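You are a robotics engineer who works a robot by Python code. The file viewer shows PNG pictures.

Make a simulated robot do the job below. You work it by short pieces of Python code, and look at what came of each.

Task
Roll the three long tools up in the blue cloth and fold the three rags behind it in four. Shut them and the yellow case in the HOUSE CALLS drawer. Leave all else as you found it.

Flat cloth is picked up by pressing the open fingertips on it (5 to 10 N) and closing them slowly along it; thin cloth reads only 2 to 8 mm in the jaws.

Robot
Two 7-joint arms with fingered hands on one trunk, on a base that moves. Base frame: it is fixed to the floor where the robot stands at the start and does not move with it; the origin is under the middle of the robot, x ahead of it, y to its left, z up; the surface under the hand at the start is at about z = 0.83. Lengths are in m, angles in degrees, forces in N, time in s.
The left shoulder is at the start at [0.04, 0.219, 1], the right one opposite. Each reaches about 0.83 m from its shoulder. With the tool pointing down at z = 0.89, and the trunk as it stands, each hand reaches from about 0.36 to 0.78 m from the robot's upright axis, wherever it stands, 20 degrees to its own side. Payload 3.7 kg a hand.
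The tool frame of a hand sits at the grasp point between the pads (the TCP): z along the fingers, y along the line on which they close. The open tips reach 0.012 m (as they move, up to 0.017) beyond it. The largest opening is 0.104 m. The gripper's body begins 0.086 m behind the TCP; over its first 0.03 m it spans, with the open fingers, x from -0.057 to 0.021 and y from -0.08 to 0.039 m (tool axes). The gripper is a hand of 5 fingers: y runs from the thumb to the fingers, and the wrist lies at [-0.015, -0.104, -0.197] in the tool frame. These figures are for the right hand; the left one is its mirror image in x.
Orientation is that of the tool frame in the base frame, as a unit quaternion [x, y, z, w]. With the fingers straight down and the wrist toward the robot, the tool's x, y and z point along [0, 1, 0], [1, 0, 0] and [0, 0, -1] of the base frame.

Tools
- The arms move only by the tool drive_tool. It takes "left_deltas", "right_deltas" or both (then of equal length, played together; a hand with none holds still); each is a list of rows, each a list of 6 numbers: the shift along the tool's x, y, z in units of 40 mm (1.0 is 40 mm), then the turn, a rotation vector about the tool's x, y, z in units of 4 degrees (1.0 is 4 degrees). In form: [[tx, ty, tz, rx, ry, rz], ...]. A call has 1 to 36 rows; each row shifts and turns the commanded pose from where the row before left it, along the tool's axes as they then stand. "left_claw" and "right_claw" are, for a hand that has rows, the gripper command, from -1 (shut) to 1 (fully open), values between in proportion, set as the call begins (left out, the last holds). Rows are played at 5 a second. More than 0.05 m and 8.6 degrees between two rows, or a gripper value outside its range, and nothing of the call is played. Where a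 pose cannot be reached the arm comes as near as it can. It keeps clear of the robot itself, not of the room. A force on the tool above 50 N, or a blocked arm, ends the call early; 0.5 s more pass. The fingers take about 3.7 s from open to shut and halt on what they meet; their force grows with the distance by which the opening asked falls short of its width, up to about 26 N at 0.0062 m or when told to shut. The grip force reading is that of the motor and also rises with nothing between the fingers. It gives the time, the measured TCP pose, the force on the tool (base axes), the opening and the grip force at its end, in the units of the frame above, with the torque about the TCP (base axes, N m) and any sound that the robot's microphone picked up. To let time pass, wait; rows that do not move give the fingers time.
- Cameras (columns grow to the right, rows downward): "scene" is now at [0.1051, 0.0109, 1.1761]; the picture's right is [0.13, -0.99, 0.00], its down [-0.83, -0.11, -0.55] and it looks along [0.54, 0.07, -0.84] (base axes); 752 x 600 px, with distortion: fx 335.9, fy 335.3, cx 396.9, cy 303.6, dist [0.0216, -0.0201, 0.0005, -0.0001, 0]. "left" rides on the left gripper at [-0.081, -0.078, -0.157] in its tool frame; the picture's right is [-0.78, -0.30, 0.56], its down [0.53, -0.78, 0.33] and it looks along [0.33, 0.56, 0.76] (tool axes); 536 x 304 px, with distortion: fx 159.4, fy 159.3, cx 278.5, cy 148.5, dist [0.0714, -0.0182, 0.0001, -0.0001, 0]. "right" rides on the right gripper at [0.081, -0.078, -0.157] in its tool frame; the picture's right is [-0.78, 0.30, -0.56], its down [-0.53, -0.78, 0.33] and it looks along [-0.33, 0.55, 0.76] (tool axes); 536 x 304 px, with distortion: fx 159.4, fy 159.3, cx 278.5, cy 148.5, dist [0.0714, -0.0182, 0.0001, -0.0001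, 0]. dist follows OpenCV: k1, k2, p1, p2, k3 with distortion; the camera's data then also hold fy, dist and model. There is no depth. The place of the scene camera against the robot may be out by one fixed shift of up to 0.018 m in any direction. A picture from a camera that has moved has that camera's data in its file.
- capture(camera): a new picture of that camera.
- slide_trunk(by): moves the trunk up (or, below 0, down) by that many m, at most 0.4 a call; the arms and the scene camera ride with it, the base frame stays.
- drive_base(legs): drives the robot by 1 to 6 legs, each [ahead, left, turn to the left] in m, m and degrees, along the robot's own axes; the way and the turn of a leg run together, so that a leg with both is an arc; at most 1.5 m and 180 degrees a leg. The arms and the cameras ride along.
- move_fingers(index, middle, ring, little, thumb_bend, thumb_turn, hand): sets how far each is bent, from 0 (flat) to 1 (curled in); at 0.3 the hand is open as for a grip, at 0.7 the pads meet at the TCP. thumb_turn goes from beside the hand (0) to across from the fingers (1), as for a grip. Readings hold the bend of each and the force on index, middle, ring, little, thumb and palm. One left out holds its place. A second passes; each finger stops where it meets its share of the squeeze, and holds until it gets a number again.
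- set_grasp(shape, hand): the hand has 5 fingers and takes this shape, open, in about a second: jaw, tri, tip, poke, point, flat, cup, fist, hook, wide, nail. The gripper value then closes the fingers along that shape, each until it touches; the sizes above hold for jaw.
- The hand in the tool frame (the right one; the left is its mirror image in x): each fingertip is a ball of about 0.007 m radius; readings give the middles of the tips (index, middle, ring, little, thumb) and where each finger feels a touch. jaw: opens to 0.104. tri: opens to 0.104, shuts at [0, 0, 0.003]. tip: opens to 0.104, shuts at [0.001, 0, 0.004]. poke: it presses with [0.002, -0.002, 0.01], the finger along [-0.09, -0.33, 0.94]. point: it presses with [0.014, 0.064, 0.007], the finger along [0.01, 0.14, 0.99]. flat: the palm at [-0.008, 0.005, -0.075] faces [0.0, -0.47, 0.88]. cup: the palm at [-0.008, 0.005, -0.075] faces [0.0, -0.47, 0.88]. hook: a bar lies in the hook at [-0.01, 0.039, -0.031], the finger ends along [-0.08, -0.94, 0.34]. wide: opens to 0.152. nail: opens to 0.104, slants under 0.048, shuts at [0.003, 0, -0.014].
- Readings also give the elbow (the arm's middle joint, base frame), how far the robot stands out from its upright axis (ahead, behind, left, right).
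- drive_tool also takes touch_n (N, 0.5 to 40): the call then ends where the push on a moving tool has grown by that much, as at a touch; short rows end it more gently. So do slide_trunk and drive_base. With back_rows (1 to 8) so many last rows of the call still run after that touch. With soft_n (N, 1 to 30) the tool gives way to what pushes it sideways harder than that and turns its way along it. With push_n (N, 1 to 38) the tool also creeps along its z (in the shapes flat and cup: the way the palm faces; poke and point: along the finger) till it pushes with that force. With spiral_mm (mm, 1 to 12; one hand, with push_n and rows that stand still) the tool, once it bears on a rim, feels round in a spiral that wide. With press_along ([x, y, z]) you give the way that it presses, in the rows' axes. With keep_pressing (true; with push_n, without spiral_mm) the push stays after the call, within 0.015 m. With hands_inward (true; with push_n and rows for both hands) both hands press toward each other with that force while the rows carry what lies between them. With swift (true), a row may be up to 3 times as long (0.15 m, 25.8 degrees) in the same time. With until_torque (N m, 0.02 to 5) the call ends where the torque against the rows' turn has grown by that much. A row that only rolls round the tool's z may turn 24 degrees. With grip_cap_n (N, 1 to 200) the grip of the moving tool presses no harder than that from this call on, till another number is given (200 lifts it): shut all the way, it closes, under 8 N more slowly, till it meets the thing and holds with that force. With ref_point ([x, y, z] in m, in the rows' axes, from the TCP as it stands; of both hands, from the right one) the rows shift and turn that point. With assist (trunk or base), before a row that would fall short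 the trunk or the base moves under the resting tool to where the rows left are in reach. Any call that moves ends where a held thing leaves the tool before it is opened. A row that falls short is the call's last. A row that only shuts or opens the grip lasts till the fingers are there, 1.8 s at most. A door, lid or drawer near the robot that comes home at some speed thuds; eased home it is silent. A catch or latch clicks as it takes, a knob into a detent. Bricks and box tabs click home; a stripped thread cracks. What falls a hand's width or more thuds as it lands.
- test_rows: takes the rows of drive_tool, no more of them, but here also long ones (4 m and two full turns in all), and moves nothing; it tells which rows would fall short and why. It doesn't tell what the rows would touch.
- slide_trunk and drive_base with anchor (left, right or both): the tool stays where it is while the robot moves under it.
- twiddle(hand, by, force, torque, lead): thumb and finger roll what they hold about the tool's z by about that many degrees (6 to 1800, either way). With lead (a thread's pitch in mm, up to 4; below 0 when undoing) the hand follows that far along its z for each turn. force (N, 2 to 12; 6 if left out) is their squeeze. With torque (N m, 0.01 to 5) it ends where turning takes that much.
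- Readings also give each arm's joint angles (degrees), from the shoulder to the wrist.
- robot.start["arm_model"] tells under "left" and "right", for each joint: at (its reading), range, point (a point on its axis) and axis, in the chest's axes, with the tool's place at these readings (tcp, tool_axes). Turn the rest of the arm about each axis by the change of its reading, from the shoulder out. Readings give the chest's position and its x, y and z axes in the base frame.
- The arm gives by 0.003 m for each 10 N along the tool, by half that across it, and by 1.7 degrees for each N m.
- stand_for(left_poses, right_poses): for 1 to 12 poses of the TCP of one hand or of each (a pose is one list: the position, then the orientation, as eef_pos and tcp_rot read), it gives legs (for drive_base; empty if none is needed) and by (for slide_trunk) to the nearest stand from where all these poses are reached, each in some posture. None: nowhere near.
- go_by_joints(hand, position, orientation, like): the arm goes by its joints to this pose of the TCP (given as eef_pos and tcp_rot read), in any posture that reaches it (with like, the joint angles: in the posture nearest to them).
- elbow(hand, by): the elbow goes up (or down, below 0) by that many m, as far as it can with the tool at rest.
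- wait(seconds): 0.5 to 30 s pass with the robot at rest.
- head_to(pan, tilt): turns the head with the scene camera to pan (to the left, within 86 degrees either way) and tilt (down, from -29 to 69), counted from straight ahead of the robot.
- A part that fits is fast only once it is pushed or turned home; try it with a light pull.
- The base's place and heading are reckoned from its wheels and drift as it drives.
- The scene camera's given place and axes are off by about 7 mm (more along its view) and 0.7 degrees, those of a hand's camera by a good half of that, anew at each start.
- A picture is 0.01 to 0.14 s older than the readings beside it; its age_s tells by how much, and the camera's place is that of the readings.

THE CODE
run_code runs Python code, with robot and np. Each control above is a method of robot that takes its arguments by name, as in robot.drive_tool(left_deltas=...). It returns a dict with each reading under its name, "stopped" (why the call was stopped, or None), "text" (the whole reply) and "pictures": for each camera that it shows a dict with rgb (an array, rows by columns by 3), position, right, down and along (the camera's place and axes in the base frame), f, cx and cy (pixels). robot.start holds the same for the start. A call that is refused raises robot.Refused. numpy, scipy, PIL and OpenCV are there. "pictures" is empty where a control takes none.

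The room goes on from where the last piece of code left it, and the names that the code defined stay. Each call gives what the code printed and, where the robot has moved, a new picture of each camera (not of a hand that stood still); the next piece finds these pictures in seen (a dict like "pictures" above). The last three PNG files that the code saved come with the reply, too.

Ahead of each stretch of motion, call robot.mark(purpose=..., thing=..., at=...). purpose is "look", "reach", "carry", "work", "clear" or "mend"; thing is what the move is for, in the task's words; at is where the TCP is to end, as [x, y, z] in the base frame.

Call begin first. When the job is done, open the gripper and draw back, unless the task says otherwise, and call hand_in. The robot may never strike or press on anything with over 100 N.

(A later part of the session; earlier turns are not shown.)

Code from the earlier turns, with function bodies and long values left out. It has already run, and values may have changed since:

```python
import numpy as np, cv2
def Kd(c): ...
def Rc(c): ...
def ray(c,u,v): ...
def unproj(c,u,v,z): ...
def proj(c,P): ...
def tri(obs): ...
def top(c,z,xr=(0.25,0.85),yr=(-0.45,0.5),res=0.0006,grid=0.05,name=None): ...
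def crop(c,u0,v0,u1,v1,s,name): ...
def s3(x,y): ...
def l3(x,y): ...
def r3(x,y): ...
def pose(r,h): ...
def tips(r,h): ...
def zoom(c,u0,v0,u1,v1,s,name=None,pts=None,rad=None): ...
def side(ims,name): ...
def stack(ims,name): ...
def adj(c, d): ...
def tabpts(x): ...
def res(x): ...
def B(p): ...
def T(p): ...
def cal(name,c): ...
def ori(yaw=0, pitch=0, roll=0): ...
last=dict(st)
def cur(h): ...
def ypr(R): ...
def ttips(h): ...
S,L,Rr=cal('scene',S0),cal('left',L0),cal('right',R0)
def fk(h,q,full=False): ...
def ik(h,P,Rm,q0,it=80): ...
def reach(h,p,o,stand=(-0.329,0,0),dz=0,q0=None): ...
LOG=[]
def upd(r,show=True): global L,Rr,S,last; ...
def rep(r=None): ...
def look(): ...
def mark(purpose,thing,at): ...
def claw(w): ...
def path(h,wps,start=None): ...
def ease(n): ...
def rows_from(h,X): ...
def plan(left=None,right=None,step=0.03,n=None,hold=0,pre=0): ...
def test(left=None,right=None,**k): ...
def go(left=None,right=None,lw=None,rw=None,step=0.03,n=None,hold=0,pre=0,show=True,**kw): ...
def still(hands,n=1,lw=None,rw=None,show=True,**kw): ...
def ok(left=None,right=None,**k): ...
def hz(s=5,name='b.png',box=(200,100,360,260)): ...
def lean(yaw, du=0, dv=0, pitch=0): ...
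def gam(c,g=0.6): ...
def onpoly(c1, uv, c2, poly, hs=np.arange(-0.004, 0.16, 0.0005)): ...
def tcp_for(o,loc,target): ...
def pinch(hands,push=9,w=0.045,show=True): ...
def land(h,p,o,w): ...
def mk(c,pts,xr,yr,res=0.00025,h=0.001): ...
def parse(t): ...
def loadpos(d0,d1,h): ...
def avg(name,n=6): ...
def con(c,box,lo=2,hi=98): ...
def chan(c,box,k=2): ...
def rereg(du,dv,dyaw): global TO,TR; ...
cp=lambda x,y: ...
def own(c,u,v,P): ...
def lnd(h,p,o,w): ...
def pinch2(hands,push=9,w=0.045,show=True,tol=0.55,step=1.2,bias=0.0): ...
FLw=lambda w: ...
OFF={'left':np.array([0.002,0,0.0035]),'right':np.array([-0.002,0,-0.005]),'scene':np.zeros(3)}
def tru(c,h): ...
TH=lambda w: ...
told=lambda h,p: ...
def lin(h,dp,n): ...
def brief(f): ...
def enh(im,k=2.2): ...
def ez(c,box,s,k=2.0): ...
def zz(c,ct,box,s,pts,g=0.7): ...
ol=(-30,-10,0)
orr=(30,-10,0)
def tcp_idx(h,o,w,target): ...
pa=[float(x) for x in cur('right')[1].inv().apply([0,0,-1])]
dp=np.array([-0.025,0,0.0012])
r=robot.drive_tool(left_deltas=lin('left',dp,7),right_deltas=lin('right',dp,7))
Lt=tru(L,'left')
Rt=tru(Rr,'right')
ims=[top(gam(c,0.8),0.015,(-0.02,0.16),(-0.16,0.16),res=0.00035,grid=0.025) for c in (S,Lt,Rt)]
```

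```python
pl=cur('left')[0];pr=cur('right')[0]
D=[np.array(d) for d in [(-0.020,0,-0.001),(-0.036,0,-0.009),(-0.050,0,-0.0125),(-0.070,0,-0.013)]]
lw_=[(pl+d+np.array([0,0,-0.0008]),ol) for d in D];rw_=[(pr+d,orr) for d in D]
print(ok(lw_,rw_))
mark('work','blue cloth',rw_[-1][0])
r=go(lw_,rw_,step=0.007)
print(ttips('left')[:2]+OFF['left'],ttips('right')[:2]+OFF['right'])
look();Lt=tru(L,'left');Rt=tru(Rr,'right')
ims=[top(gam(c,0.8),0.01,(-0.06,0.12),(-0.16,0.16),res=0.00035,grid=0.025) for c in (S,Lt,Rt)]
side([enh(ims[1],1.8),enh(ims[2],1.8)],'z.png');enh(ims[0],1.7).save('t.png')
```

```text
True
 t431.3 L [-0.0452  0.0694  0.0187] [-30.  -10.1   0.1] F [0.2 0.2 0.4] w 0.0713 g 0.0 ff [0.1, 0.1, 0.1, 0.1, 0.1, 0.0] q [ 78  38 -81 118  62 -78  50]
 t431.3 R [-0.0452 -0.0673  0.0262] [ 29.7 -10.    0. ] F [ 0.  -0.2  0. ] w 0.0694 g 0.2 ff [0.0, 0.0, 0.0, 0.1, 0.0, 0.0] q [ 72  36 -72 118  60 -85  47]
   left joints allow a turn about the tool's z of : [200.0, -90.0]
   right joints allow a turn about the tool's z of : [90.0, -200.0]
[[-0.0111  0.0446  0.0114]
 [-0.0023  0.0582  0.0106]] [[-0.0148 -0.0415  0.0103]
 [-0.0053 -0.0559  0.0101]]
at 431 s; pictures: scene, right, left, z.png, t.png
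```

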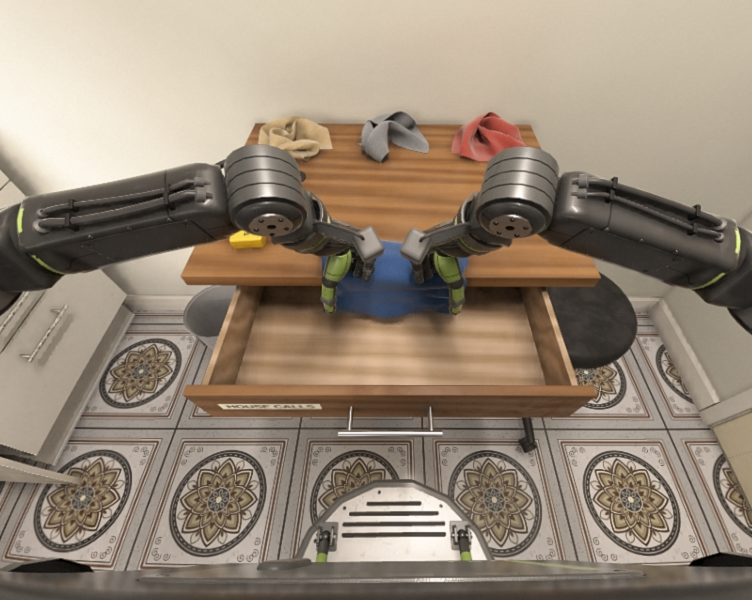

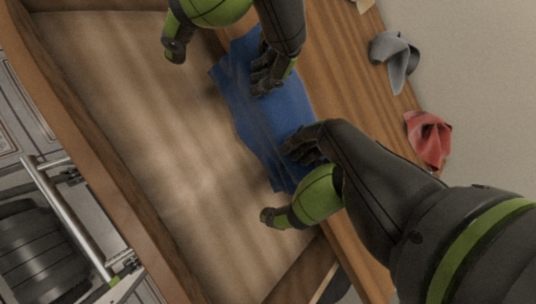

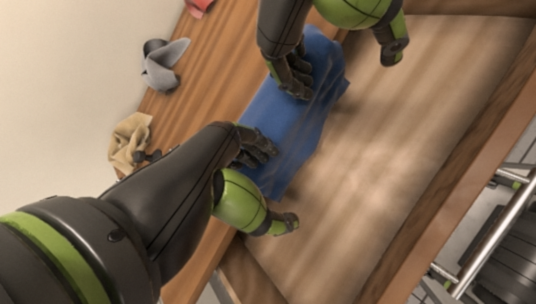

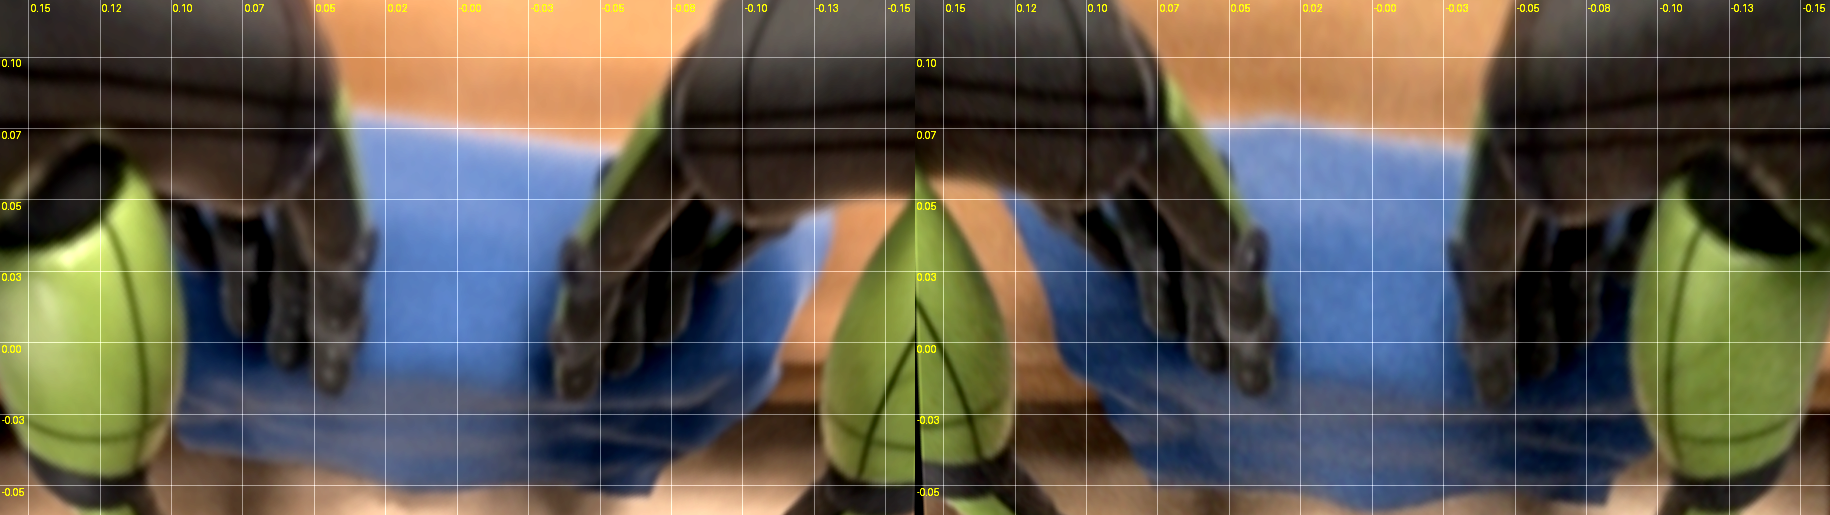

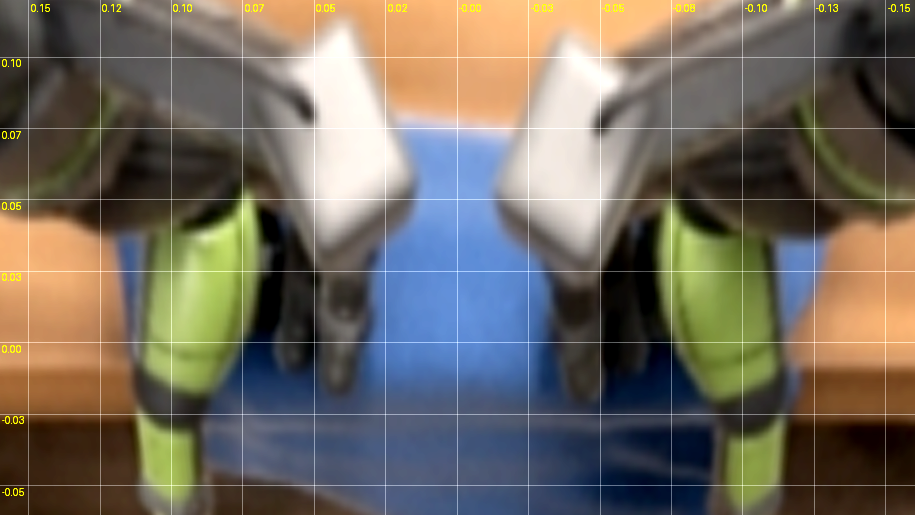

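```python
La=avg('left',6);Ra=avg('right',8);Sa=avg('scene',6)
Lt=tru(La,'left');Rt=tru(Ra,'right')
side([enh(zoom(gam(La,0.7),230,10,380,220,5),1.5),enh(zoom(gam(Ra,0.7),190,10,340,220,5),1.5)],'z2.png')
enh(zoom(gam(Sa,0.7),310,230,480,330,7),1.4).save('z.png')
```

```text
at 434 s; pictures: z2.png, z.png
```

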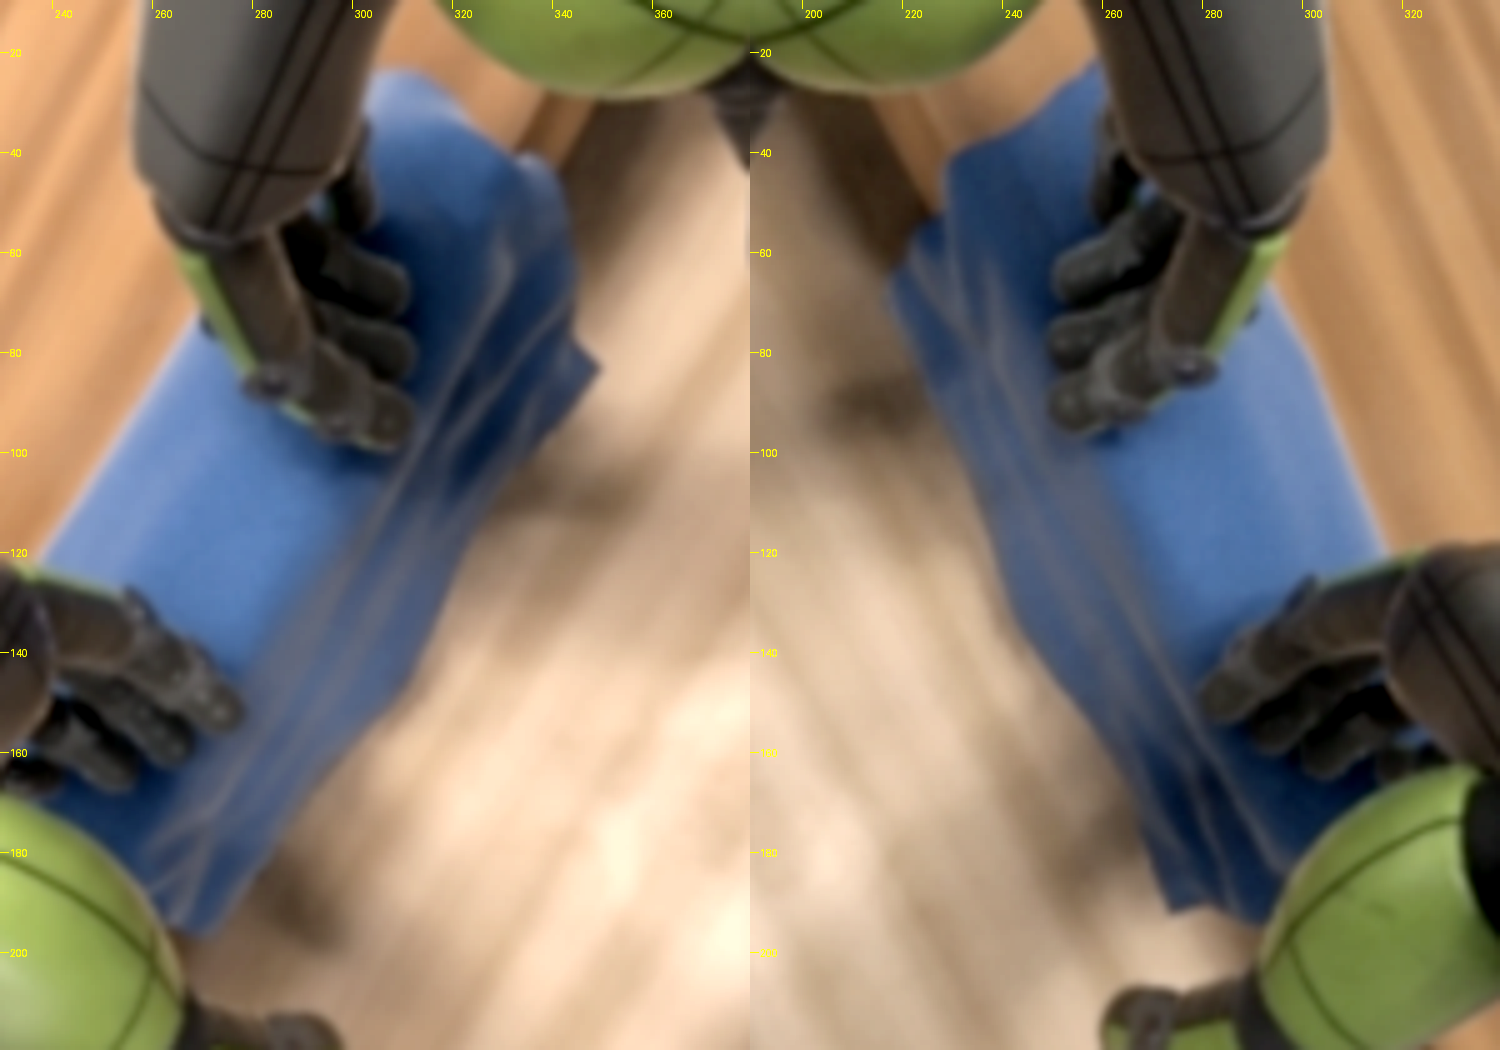

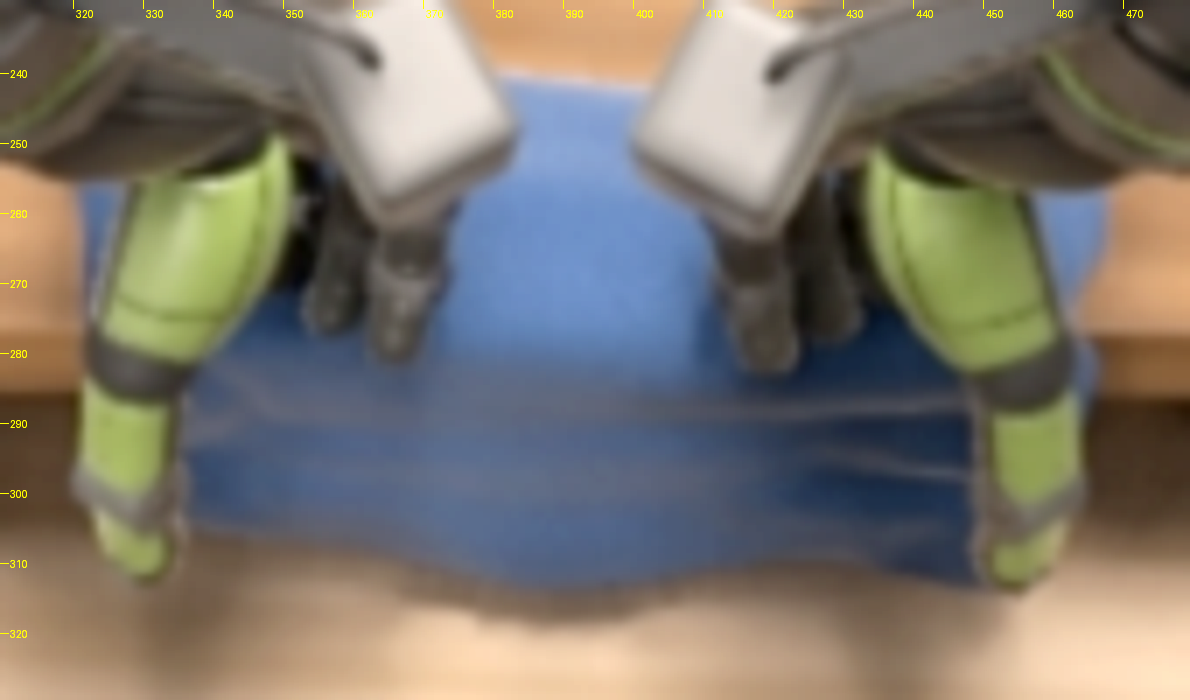

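```python
print('R corner',tri([(Lt,350,83),(Rt,273,192)]))
print('L corner',tri([(Lt,272,196),(Rt,217,66)]))
print('mid',tri([(Lt,313,145),(Rt,243,133),(Sa,388,314)]))
for px in (345,388,425,448):
    yy={345:306,388:314,425:309.5,448:314}[px]
    o_,d_=ray(Sa,px,yy); print(px,[np.round(o_+d_*(u-o_[0])/d_[0],3) for u in (-0.01,-0.02,-0.03)])
```

```text
R corner (array([-0.025 , -0.1062, -0.0694]), [0.0004, 0.0004])
L corner (array([-0.0081,  0.1194, -0.0557]), [0.0017, 0.0017])
mid (array([-0.015 ,  0.0085, -0.0867]), [0.0015, 0.0036, 0.0021])
345 [array([-0.01 ,  0.085, -0.071]), array([-0.02 ,  0.083, -0.057]), array([-0.03 ,  0.08 , -0.042])]
388 [array([-0.01 ,  0.007, -0.097]), array([-0.02 ,  0.007, -0.082]), array([-0.03 ,  0.007, -0.067])]
425 [array([-0.01 , -0.061, -0.082]), array([-0.02 , -0.06 , -0.067]), array([-0.03 , -0.058, -0.053])]
448 [array([-0.01 , -0.106, -0.097]), array([-0.02 , -0.103, -0.082]), array([-0.03 , -0.1  , -0.067])]
at 434 s; pictures: none, as the robot has not moved
```

```python
w=0.07
pl=tcp_idx('left',ol,w,(0.037,0.030,0.0255));pr=tcp_idx('right',orr,w,(0.025,-0.055,0.0255))
pl0=cur('left')[0];pr0=cur('right')[0]
lw_=[(pl0+np.array([0.002,-0.002,0.016]),ol),(pl+np.array([-0.016,0.002,0.008]),ol),(pl,ol)]
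rw_=[(pr0+np.array([0.002,-0.002,0.016]),orr),(pr+np.array([-0.016,0.002,0.008]),orr),(pr,orr)]
print(ok(lw_,rw_))
mark('work','blue cloth',pr)
r=go(lw_,rw_,step=0.012,show=False)
pa=[float(x) for x in cur('right')[1].inv().apply([0,0,-1])]
r=still(['left','right'],9,push_n=1.3,press_along=pa)
print(ttips('left')[:2]+OFF['left'],ttips('right')[:2]+OFF['right'])
look();Lt=tru(L,'left');Rt=tru(Rr,'right')
ims=[top(gam(c,0.8),0.012,(-0.04,0.14),(-0.16,0.16),res=0.00035,grid=0.025) for c in (S,Lt,Rt)]
side([enh(ims[1],1.8),enh(ims[2],1.8)],'z.png');enh(ims[0],1.7).save('t.png')
```

```text
True
 t437.8 L [0.003  0.0551 0.0296] [-30.  -10.1   0.1] F [0.1 0.4 0.5] w 0.0713 g 0.2 ff [0.0, 0.1, 0.0, 0.0, 0.0, 0.0] q [ 80  33 -81 106  65 -76  44]
 t437.8 R [-0.0046 -0.0809  0.0391] [30.2 -9.9  0.1] F [0.2 0.1 2.3] w 0.0699 g 0.1 ff [0.1, 0.2, 0.1, 0.0, 0.0, 0.0] q [ 74  36 -71 110  63 -82  40]
   left_mean force : [0.14, 0.34, 0.38]
   right_mean force : [0.08, -0.22, 0.44]
   left joints allow a turn about the tool's z of : [140.0, -90.0]
   right joints allow a turn about the tool's z of : [90.0, -180.0]
[[0.0371 0.0302 0.0223]
 [0.0459 0.0439 0.0215]] [[ 0.0256 -0.0548  0.0233]
 [ 0.0352 -0.0691  0.023 ]]
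at 438 s; pictures: scene, right, left, z.png, t.png
```

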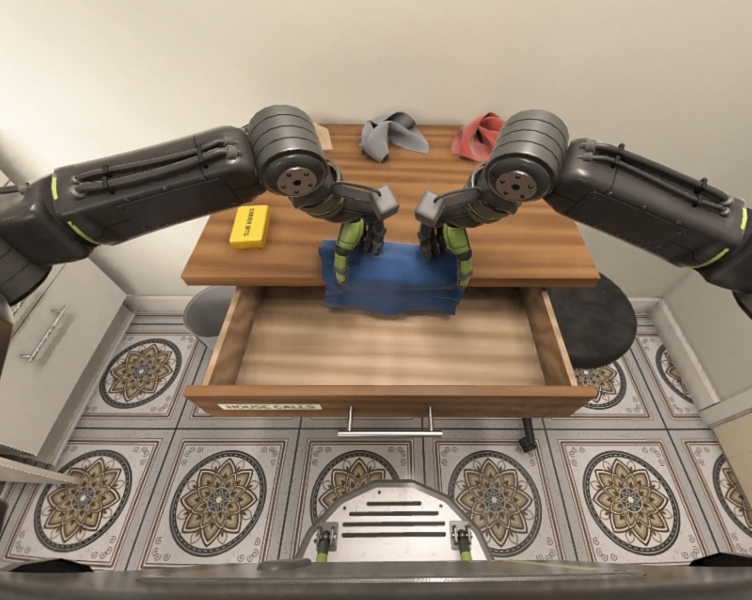

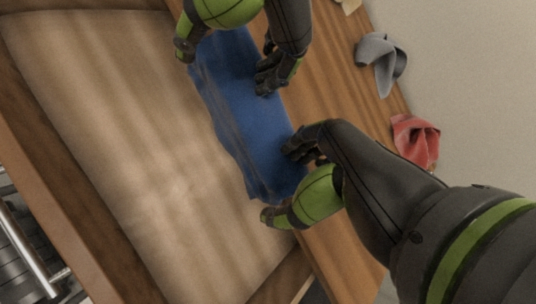

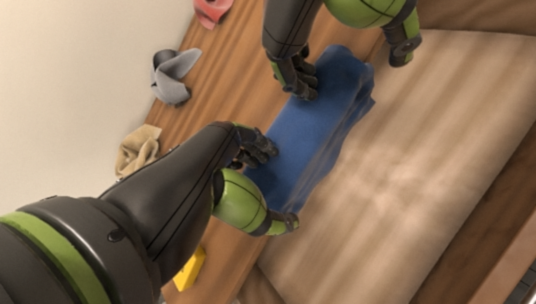

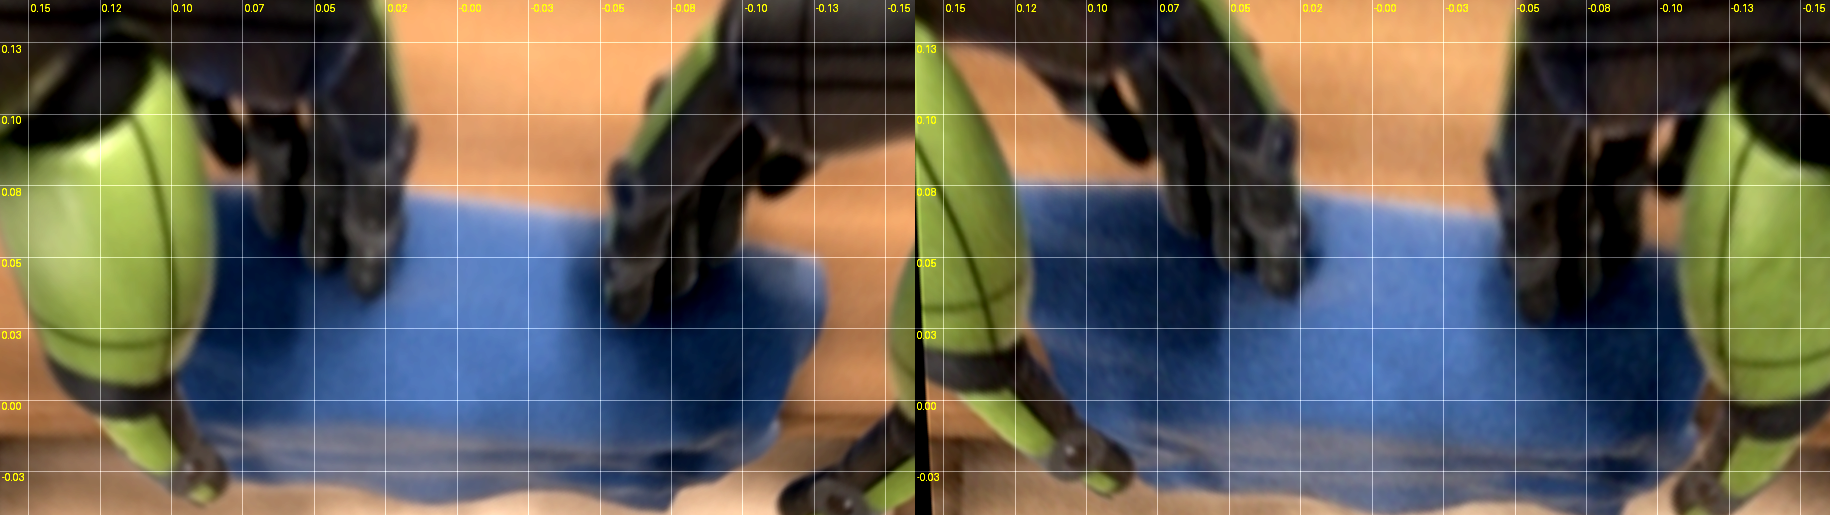

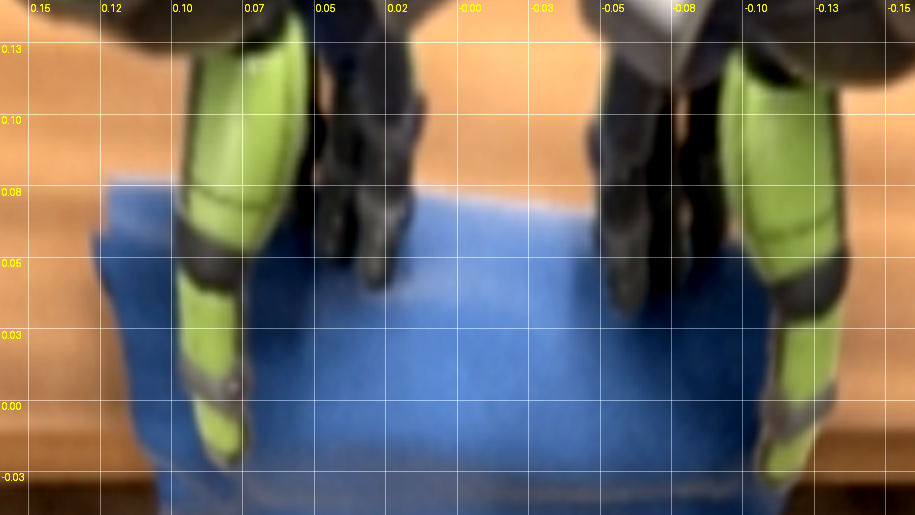

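```python
dp=np.array([0.032,0,0.0])
r=robot.drive_tool(left_deltas=[[0]*6]*3+list(lin('left',dp,14)),right_deltas=[[0]*6]*3+list(lin('right',dp*1.05,14)),push_n=1.2,press_along=pa);LOG.append(r);upd(r)
print(ttips('left')[:2]+OFF['left'],ttips('right')[:2]+OFF['right'])
look();Lt=tru(L,'left');Rt=tru(Rr,'right')
ims=[top(gam(c,0.8),0.012,(-0.06,0.14),(-0.16,0.16),res=0.00035,grid=0.025) for c in (S,Lt,Rt)]
side([enh(ims[1],1.8),enh(ims[2],1.8)],'z.png');enh(zoom(gam(S,0.7),310,220,480,330,7),1.4).save('t.png')
```

```text
t441.7 L [0.0341 0.0551 0.0296] [-30.  -10.1   0.1] F [-0.1  0.4  0.3] w 0.0713 g 0.1 ff [0.1, 0.0, 0.0, 0.1, 0.1, 0.0] q [ 81  31 -80  99  66 -75  39]
 t441.7 R [ 0.0279 -0.081   0.0365] [ 30.2 -10.3  -0.2] F [-0.  -0.3  0.6] w 0.0691 g 0.0 ff [0.0, 0.1, 0.0, 0.0, 0.0, 0.0] q [ 74  34 -71 102  64 -80  34]
   left joints allow a turn about the tool's z of : [120.0, -90.0]
   right joints allow a turn about the tool's z of : [90.0, -120.0]
[[0.0682 0.0302 0.0223]
 [0.077  0.0439 0.0215]] [[ 0.058  -0.055   0.0203]
 [ 0.0664 -0.07    0.02  ]]
at 442 s; pictures: scene, right, left, z.png, t.png
```

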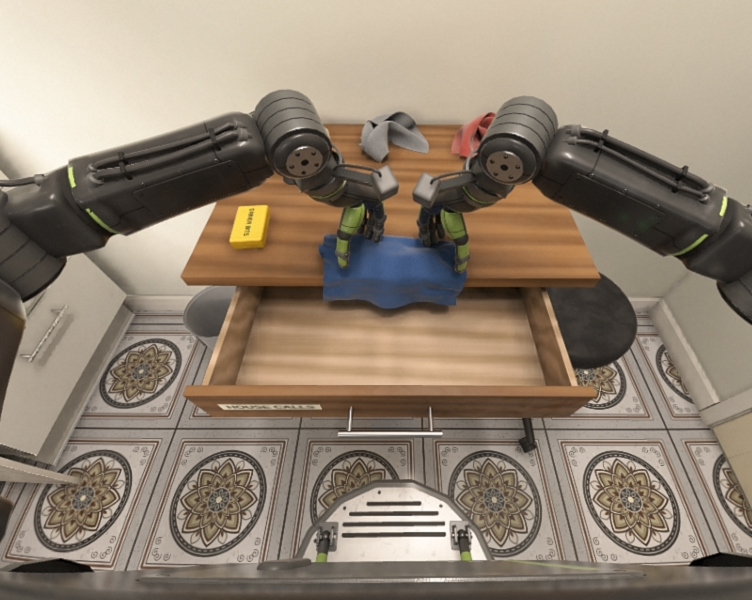

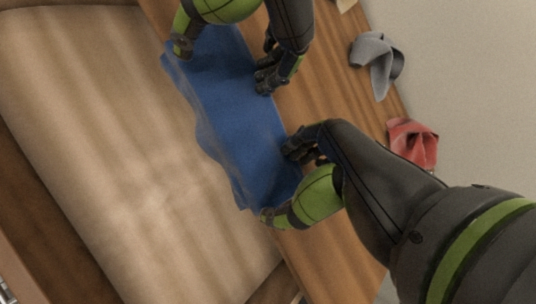

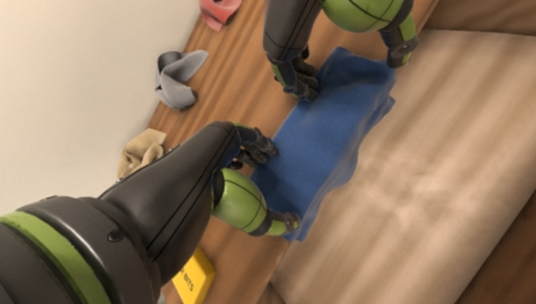

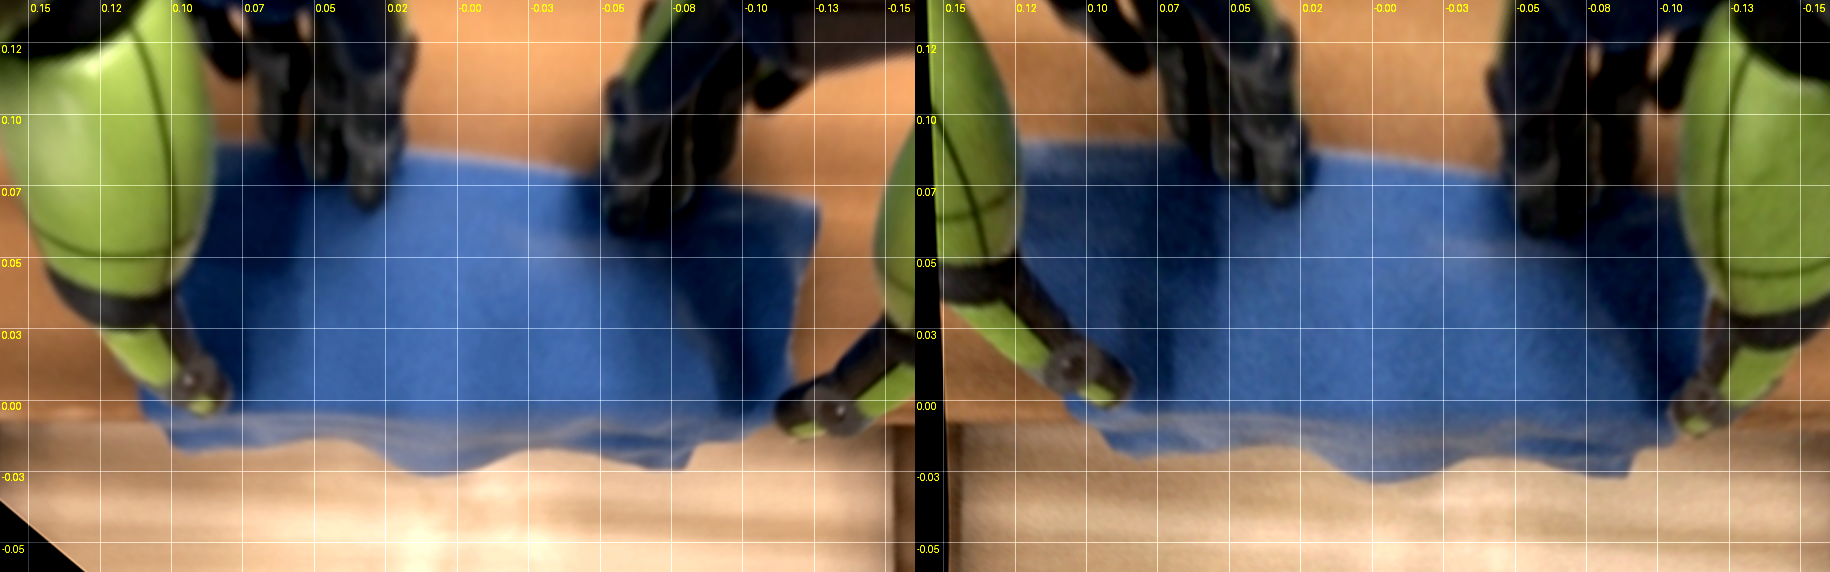

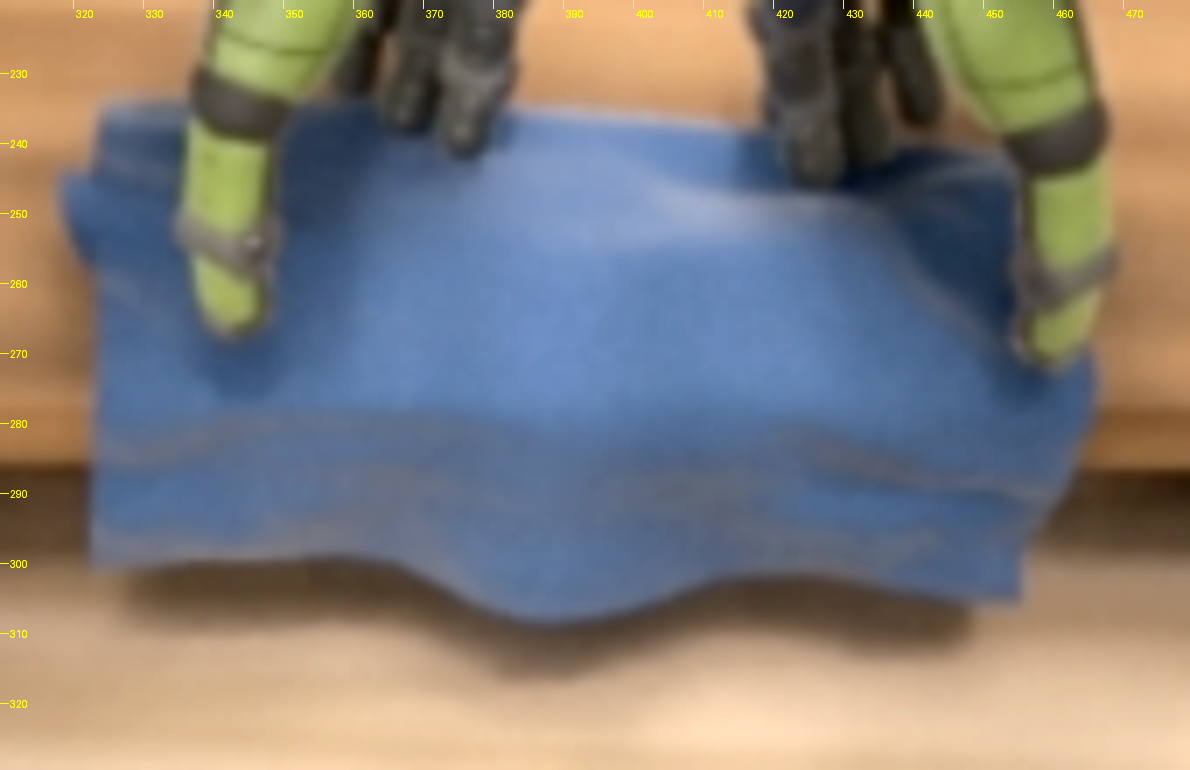

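```python
r=robot.drive_tool(left_deltas=[[0]*6]*6,push_n=1.5,press_along=pa);LOG.append(r);upd(r,False)
print(last['left_wrist_force'],ttips('left')[:2]+OFF['left'])
dl=list(lin('left',np.array([0.006,0,0.0003]),2))+list(lin('left',np.array([0.030,0,0.0]),10))
dr=list(lin('right',np.array([0.006,0,0.0025]),2))+list(lin('right',np.array([0.032,0,0.0]),10))
r=robot.drive_tool(left_deltas=dl,right_deltas=dr);LOG.append(r);upd(r)
print(ttips('left')[:2]+OFF['left'],ttips('right')[:2]+OFF['right'])
look();Lt=tru(L,'left');Rt=tru(Rr,'right')
ims=[top(gam(c,0.8),0.012,(-0.06,0.14),(-0.16,0.16),res=0.00035,grid=0.025) for c in (S,Lt,Rt)]
side([enh(ims[1],1.8),enh(ims[2],1.8)],'z.png');enh(zoom(gam(S,0.7),310,210,480,320,7),1.4).save('t.png')
```

```text
[0.2, 0.2, 1.3] [[0.0683 0.0297 0.0219]
 [0.077  0.0434 0.0211]]
 t447.5 L [0.0704 0.0549 0.0284] [-30. -10.   0.] F [-0.2  0.4  0.5] w 0.0716 g 0.1 ff [0.1, 0.0, 0.1, 0.1, 0.1, 0.1] q [ 81  27 -80  90  68 -73  32]
 t447.5 R [ 0.0662 -0.0812  0.0392] [ 30.2 -10.2  -0.1] F [ 0.1 -0.4  0.1] w 0.0694 g 0.1 ff [0.0, 0.0, 0.0, 0.0, 0.0, 0.0] q [ 76  30 -70  92  65 -79  28]
   left joints allow a turn about the tool's z of : [90.0, -90.0]
   right joints allow a turn about the tool's z of : [90.0, -100.0]
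[[0.1045 0.03   0.0212]
 [0.1133 0.0436 0.0203]] [[ 0.0963 -0.0552  0.0231]
 [ 0.1048 -0.0701  0.0222]]
at 448 s; pictures: scene, right, left, z.png, t.png
```

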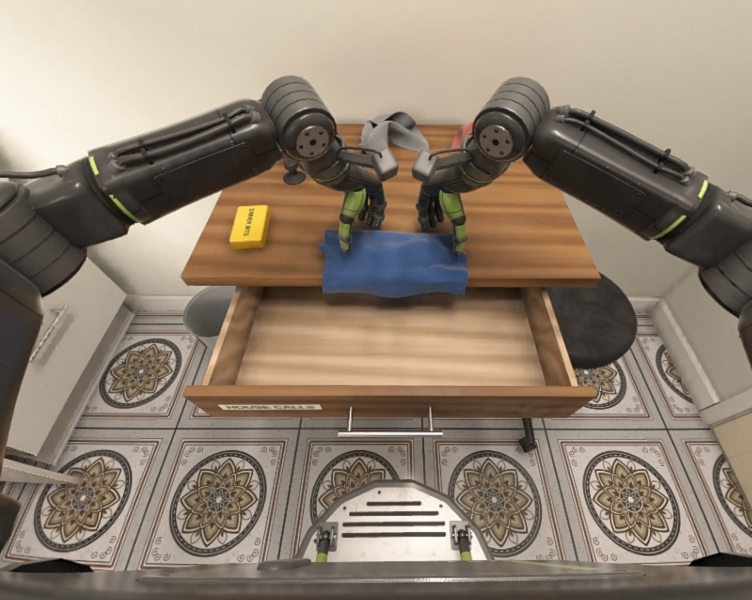

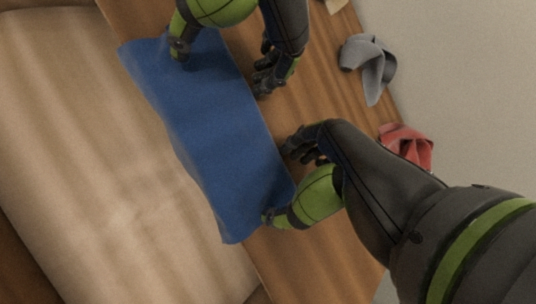

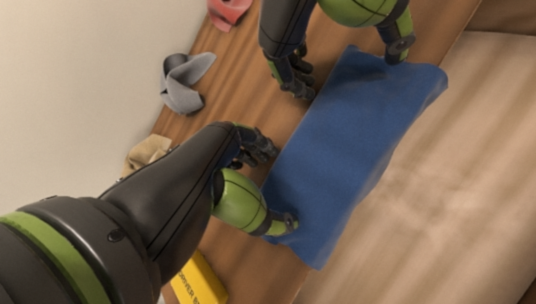

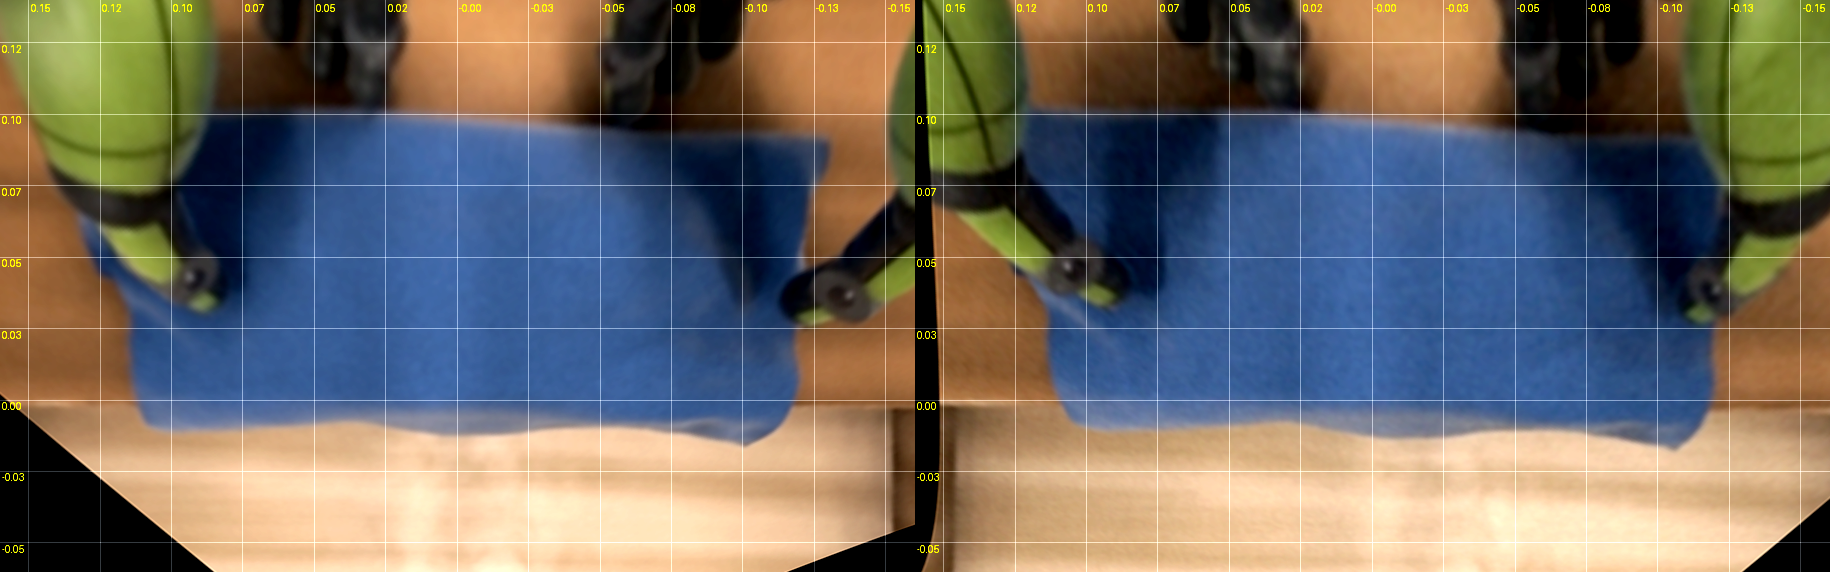

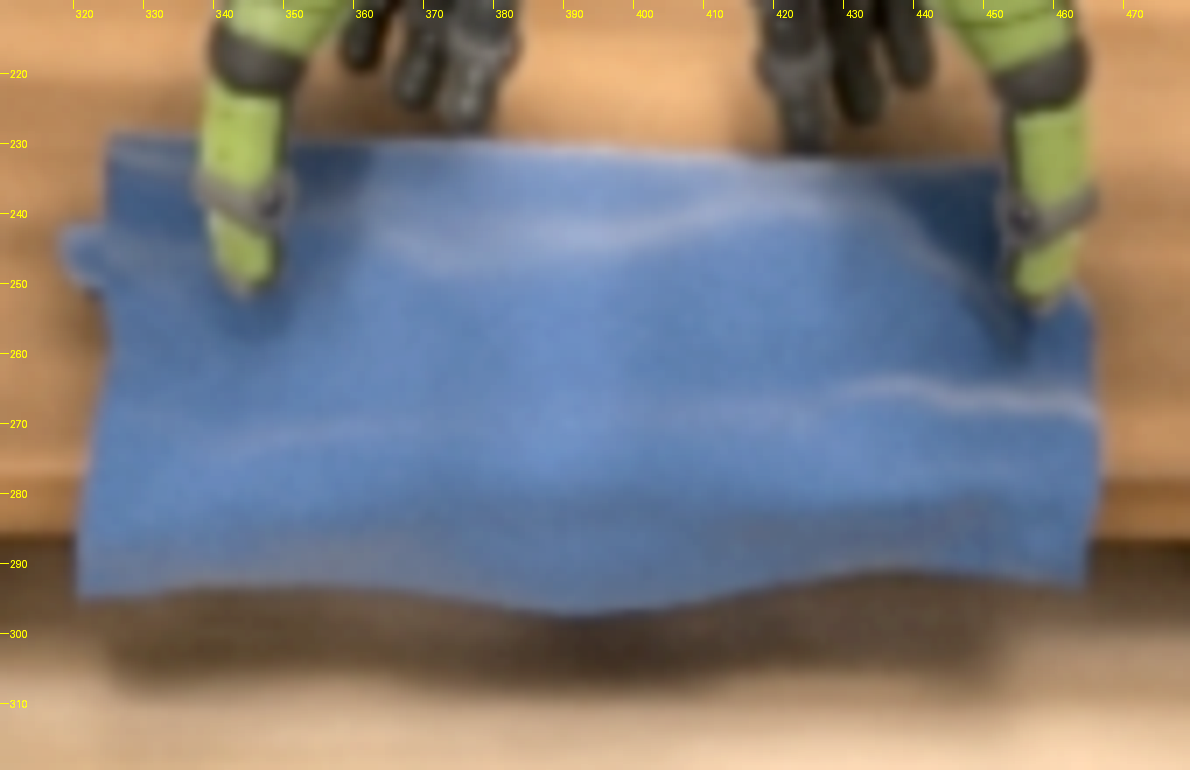

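```python
pl=tcp_idx('left',ol,w,(0.066,0.054,0.0235));pr=tcp_idx('right',orr,w,(0.065,-0.032,0.0250))
pl0=cur('left')[0];pr0=cur('right')[0]
lw_=[(pl0+np.array([-0.002,0.003,0.014]),ol),(pl+np.array([0.008,-0.004,0.012]),ol),(pl,ol)]
rw_=[(pr0+np.array([-0.002,0.003,0.014]),orr),(pr+np.array([0.008,-0.004,0.012]),orr),(pr,orr)]
print(ok(lw_,rw_))
mark('work','blue cloth',pr)
r=go(lw_,rw_,step=0.012,show=False)
r=still(['left','right'],10,push_n=1.6,press_along=pa)
print(ttips('left')[:2]+OFF['left'],ttips('right')[:2]+OFF['right'])
```

```text
True
 t453.6 L [0.0316 0.0806 0.0283] [-30.   -9.9  -0. ] F [-0.3 -0.2  2.1] w 0.0713 g 0.0 ff [0.1, 0.0, 0.1, 0.1, 0.0, 0.0] q [ 79  35 -79 101  66 -74  36]
 t453.6 R [ 0.0348 -0.0568  0.0384] [30.  -9.8 -0.1] F [-0.5 -0.4  2.4] w 0.0694 g 0.1 ff [0.1, 1.0, 0.0, 0.0, 0.1, 0.0] q [ 75  29 -71  99  62 -81  36]
   left_mean force : [0.07, -0.01, 0.92]
   right_mean force : [-0.19, -0.37, 1.18]
   right_touch : [None, [-0.016, 0.0418, 0.0118], None, None, None]
   left joints allow a turn about the tool's z of : [120.0, -90.0]
   right joints allow a turn about the tool's z of : [90.0, -110.0]
[[0.0658 0.0558 0.0211]
 [0.0745 0.0694 0.0203]] [[ 0.0651 -0.0309  0.0226]
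 [ 0.0736 -0.0458  0.0217]]
at 454 s; pictures: scene, right, left
```

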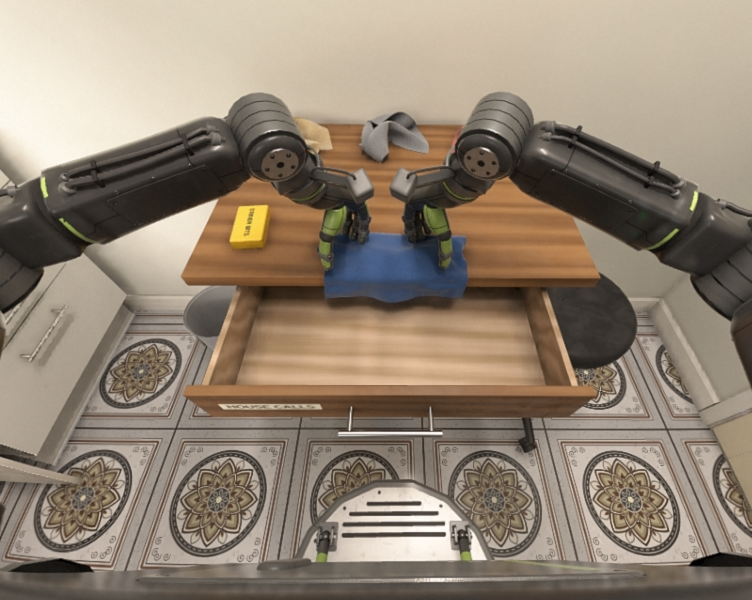

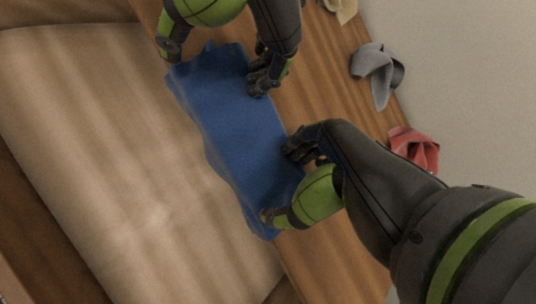

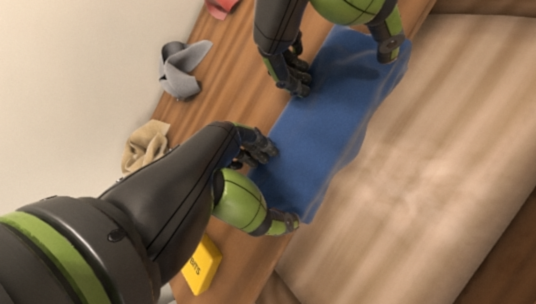

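```python
dl=list(lin('left',np.array([0.006,0,0.0006]),2))+list(lin('left',np.array([0.046,0,0.0]),15))
dr=list(lin('right',np.array([0.006,0,0.0006]),2))+list(lin('right',np.array([0.046,0,0.0]),15))
r=robot.drive_tool(left_deltas=dl,right_deltas=dr);LOG.append(r);upd(r)
print(ttips('left')[:2]+OFF['left'],ttips('right')[:2]+OFF['right'])
look();Lt=tru(L,'left');Rt=tru(Rr,'right')
ims=[top(gam(c,0.8),0.012,(-0.04,0.16),(-0.16,0.16),res=0.00035,grid=0.025) for c in (S,Lt,Rt)]
side([enh(ims[1],1.8),enh(ims[2],1.8)],'z.png');enh(zoom(gam(S,0.7),310,200,480,310,7),1.8).save('t.png')
```

```text
t459.9 L [0.0833 0.08   0.0285] [-30.  -10.1   0.1] F [0.  0.3 0.6] w 0.0716 g 0.1 ff [0.0, 0.1, 0.1, 0.0, 0.0, 0.0] q [ 80  30 -78  87  69 -73  28]
 t459.9 R [ 0.0862 -0.0573  0.0388] [ 30.  -10.    0.1] F [-0.  -0.3 -0.1] w 0.0697 g 0.1 ff [0.0, 0.0, 0.1, 0.0, 0.0, 0.0] q [ 76  25 -70  85  64 -78  27]
   left joints allow a turn about the tool's z of : [80.0, -90.0]
   right joints allow a turn about the tool's z of : [90.0, -80.0]
[[0.1174 0.0551 0.0212]
 [0.1261 0.0688 0.0204]] [[ 0.1165 -0.0314  0.0229]
 [ 0.1249 -0.0463  0.022 ]]
at 460 s; pictures: scene, right, left, z.png, t.png
```

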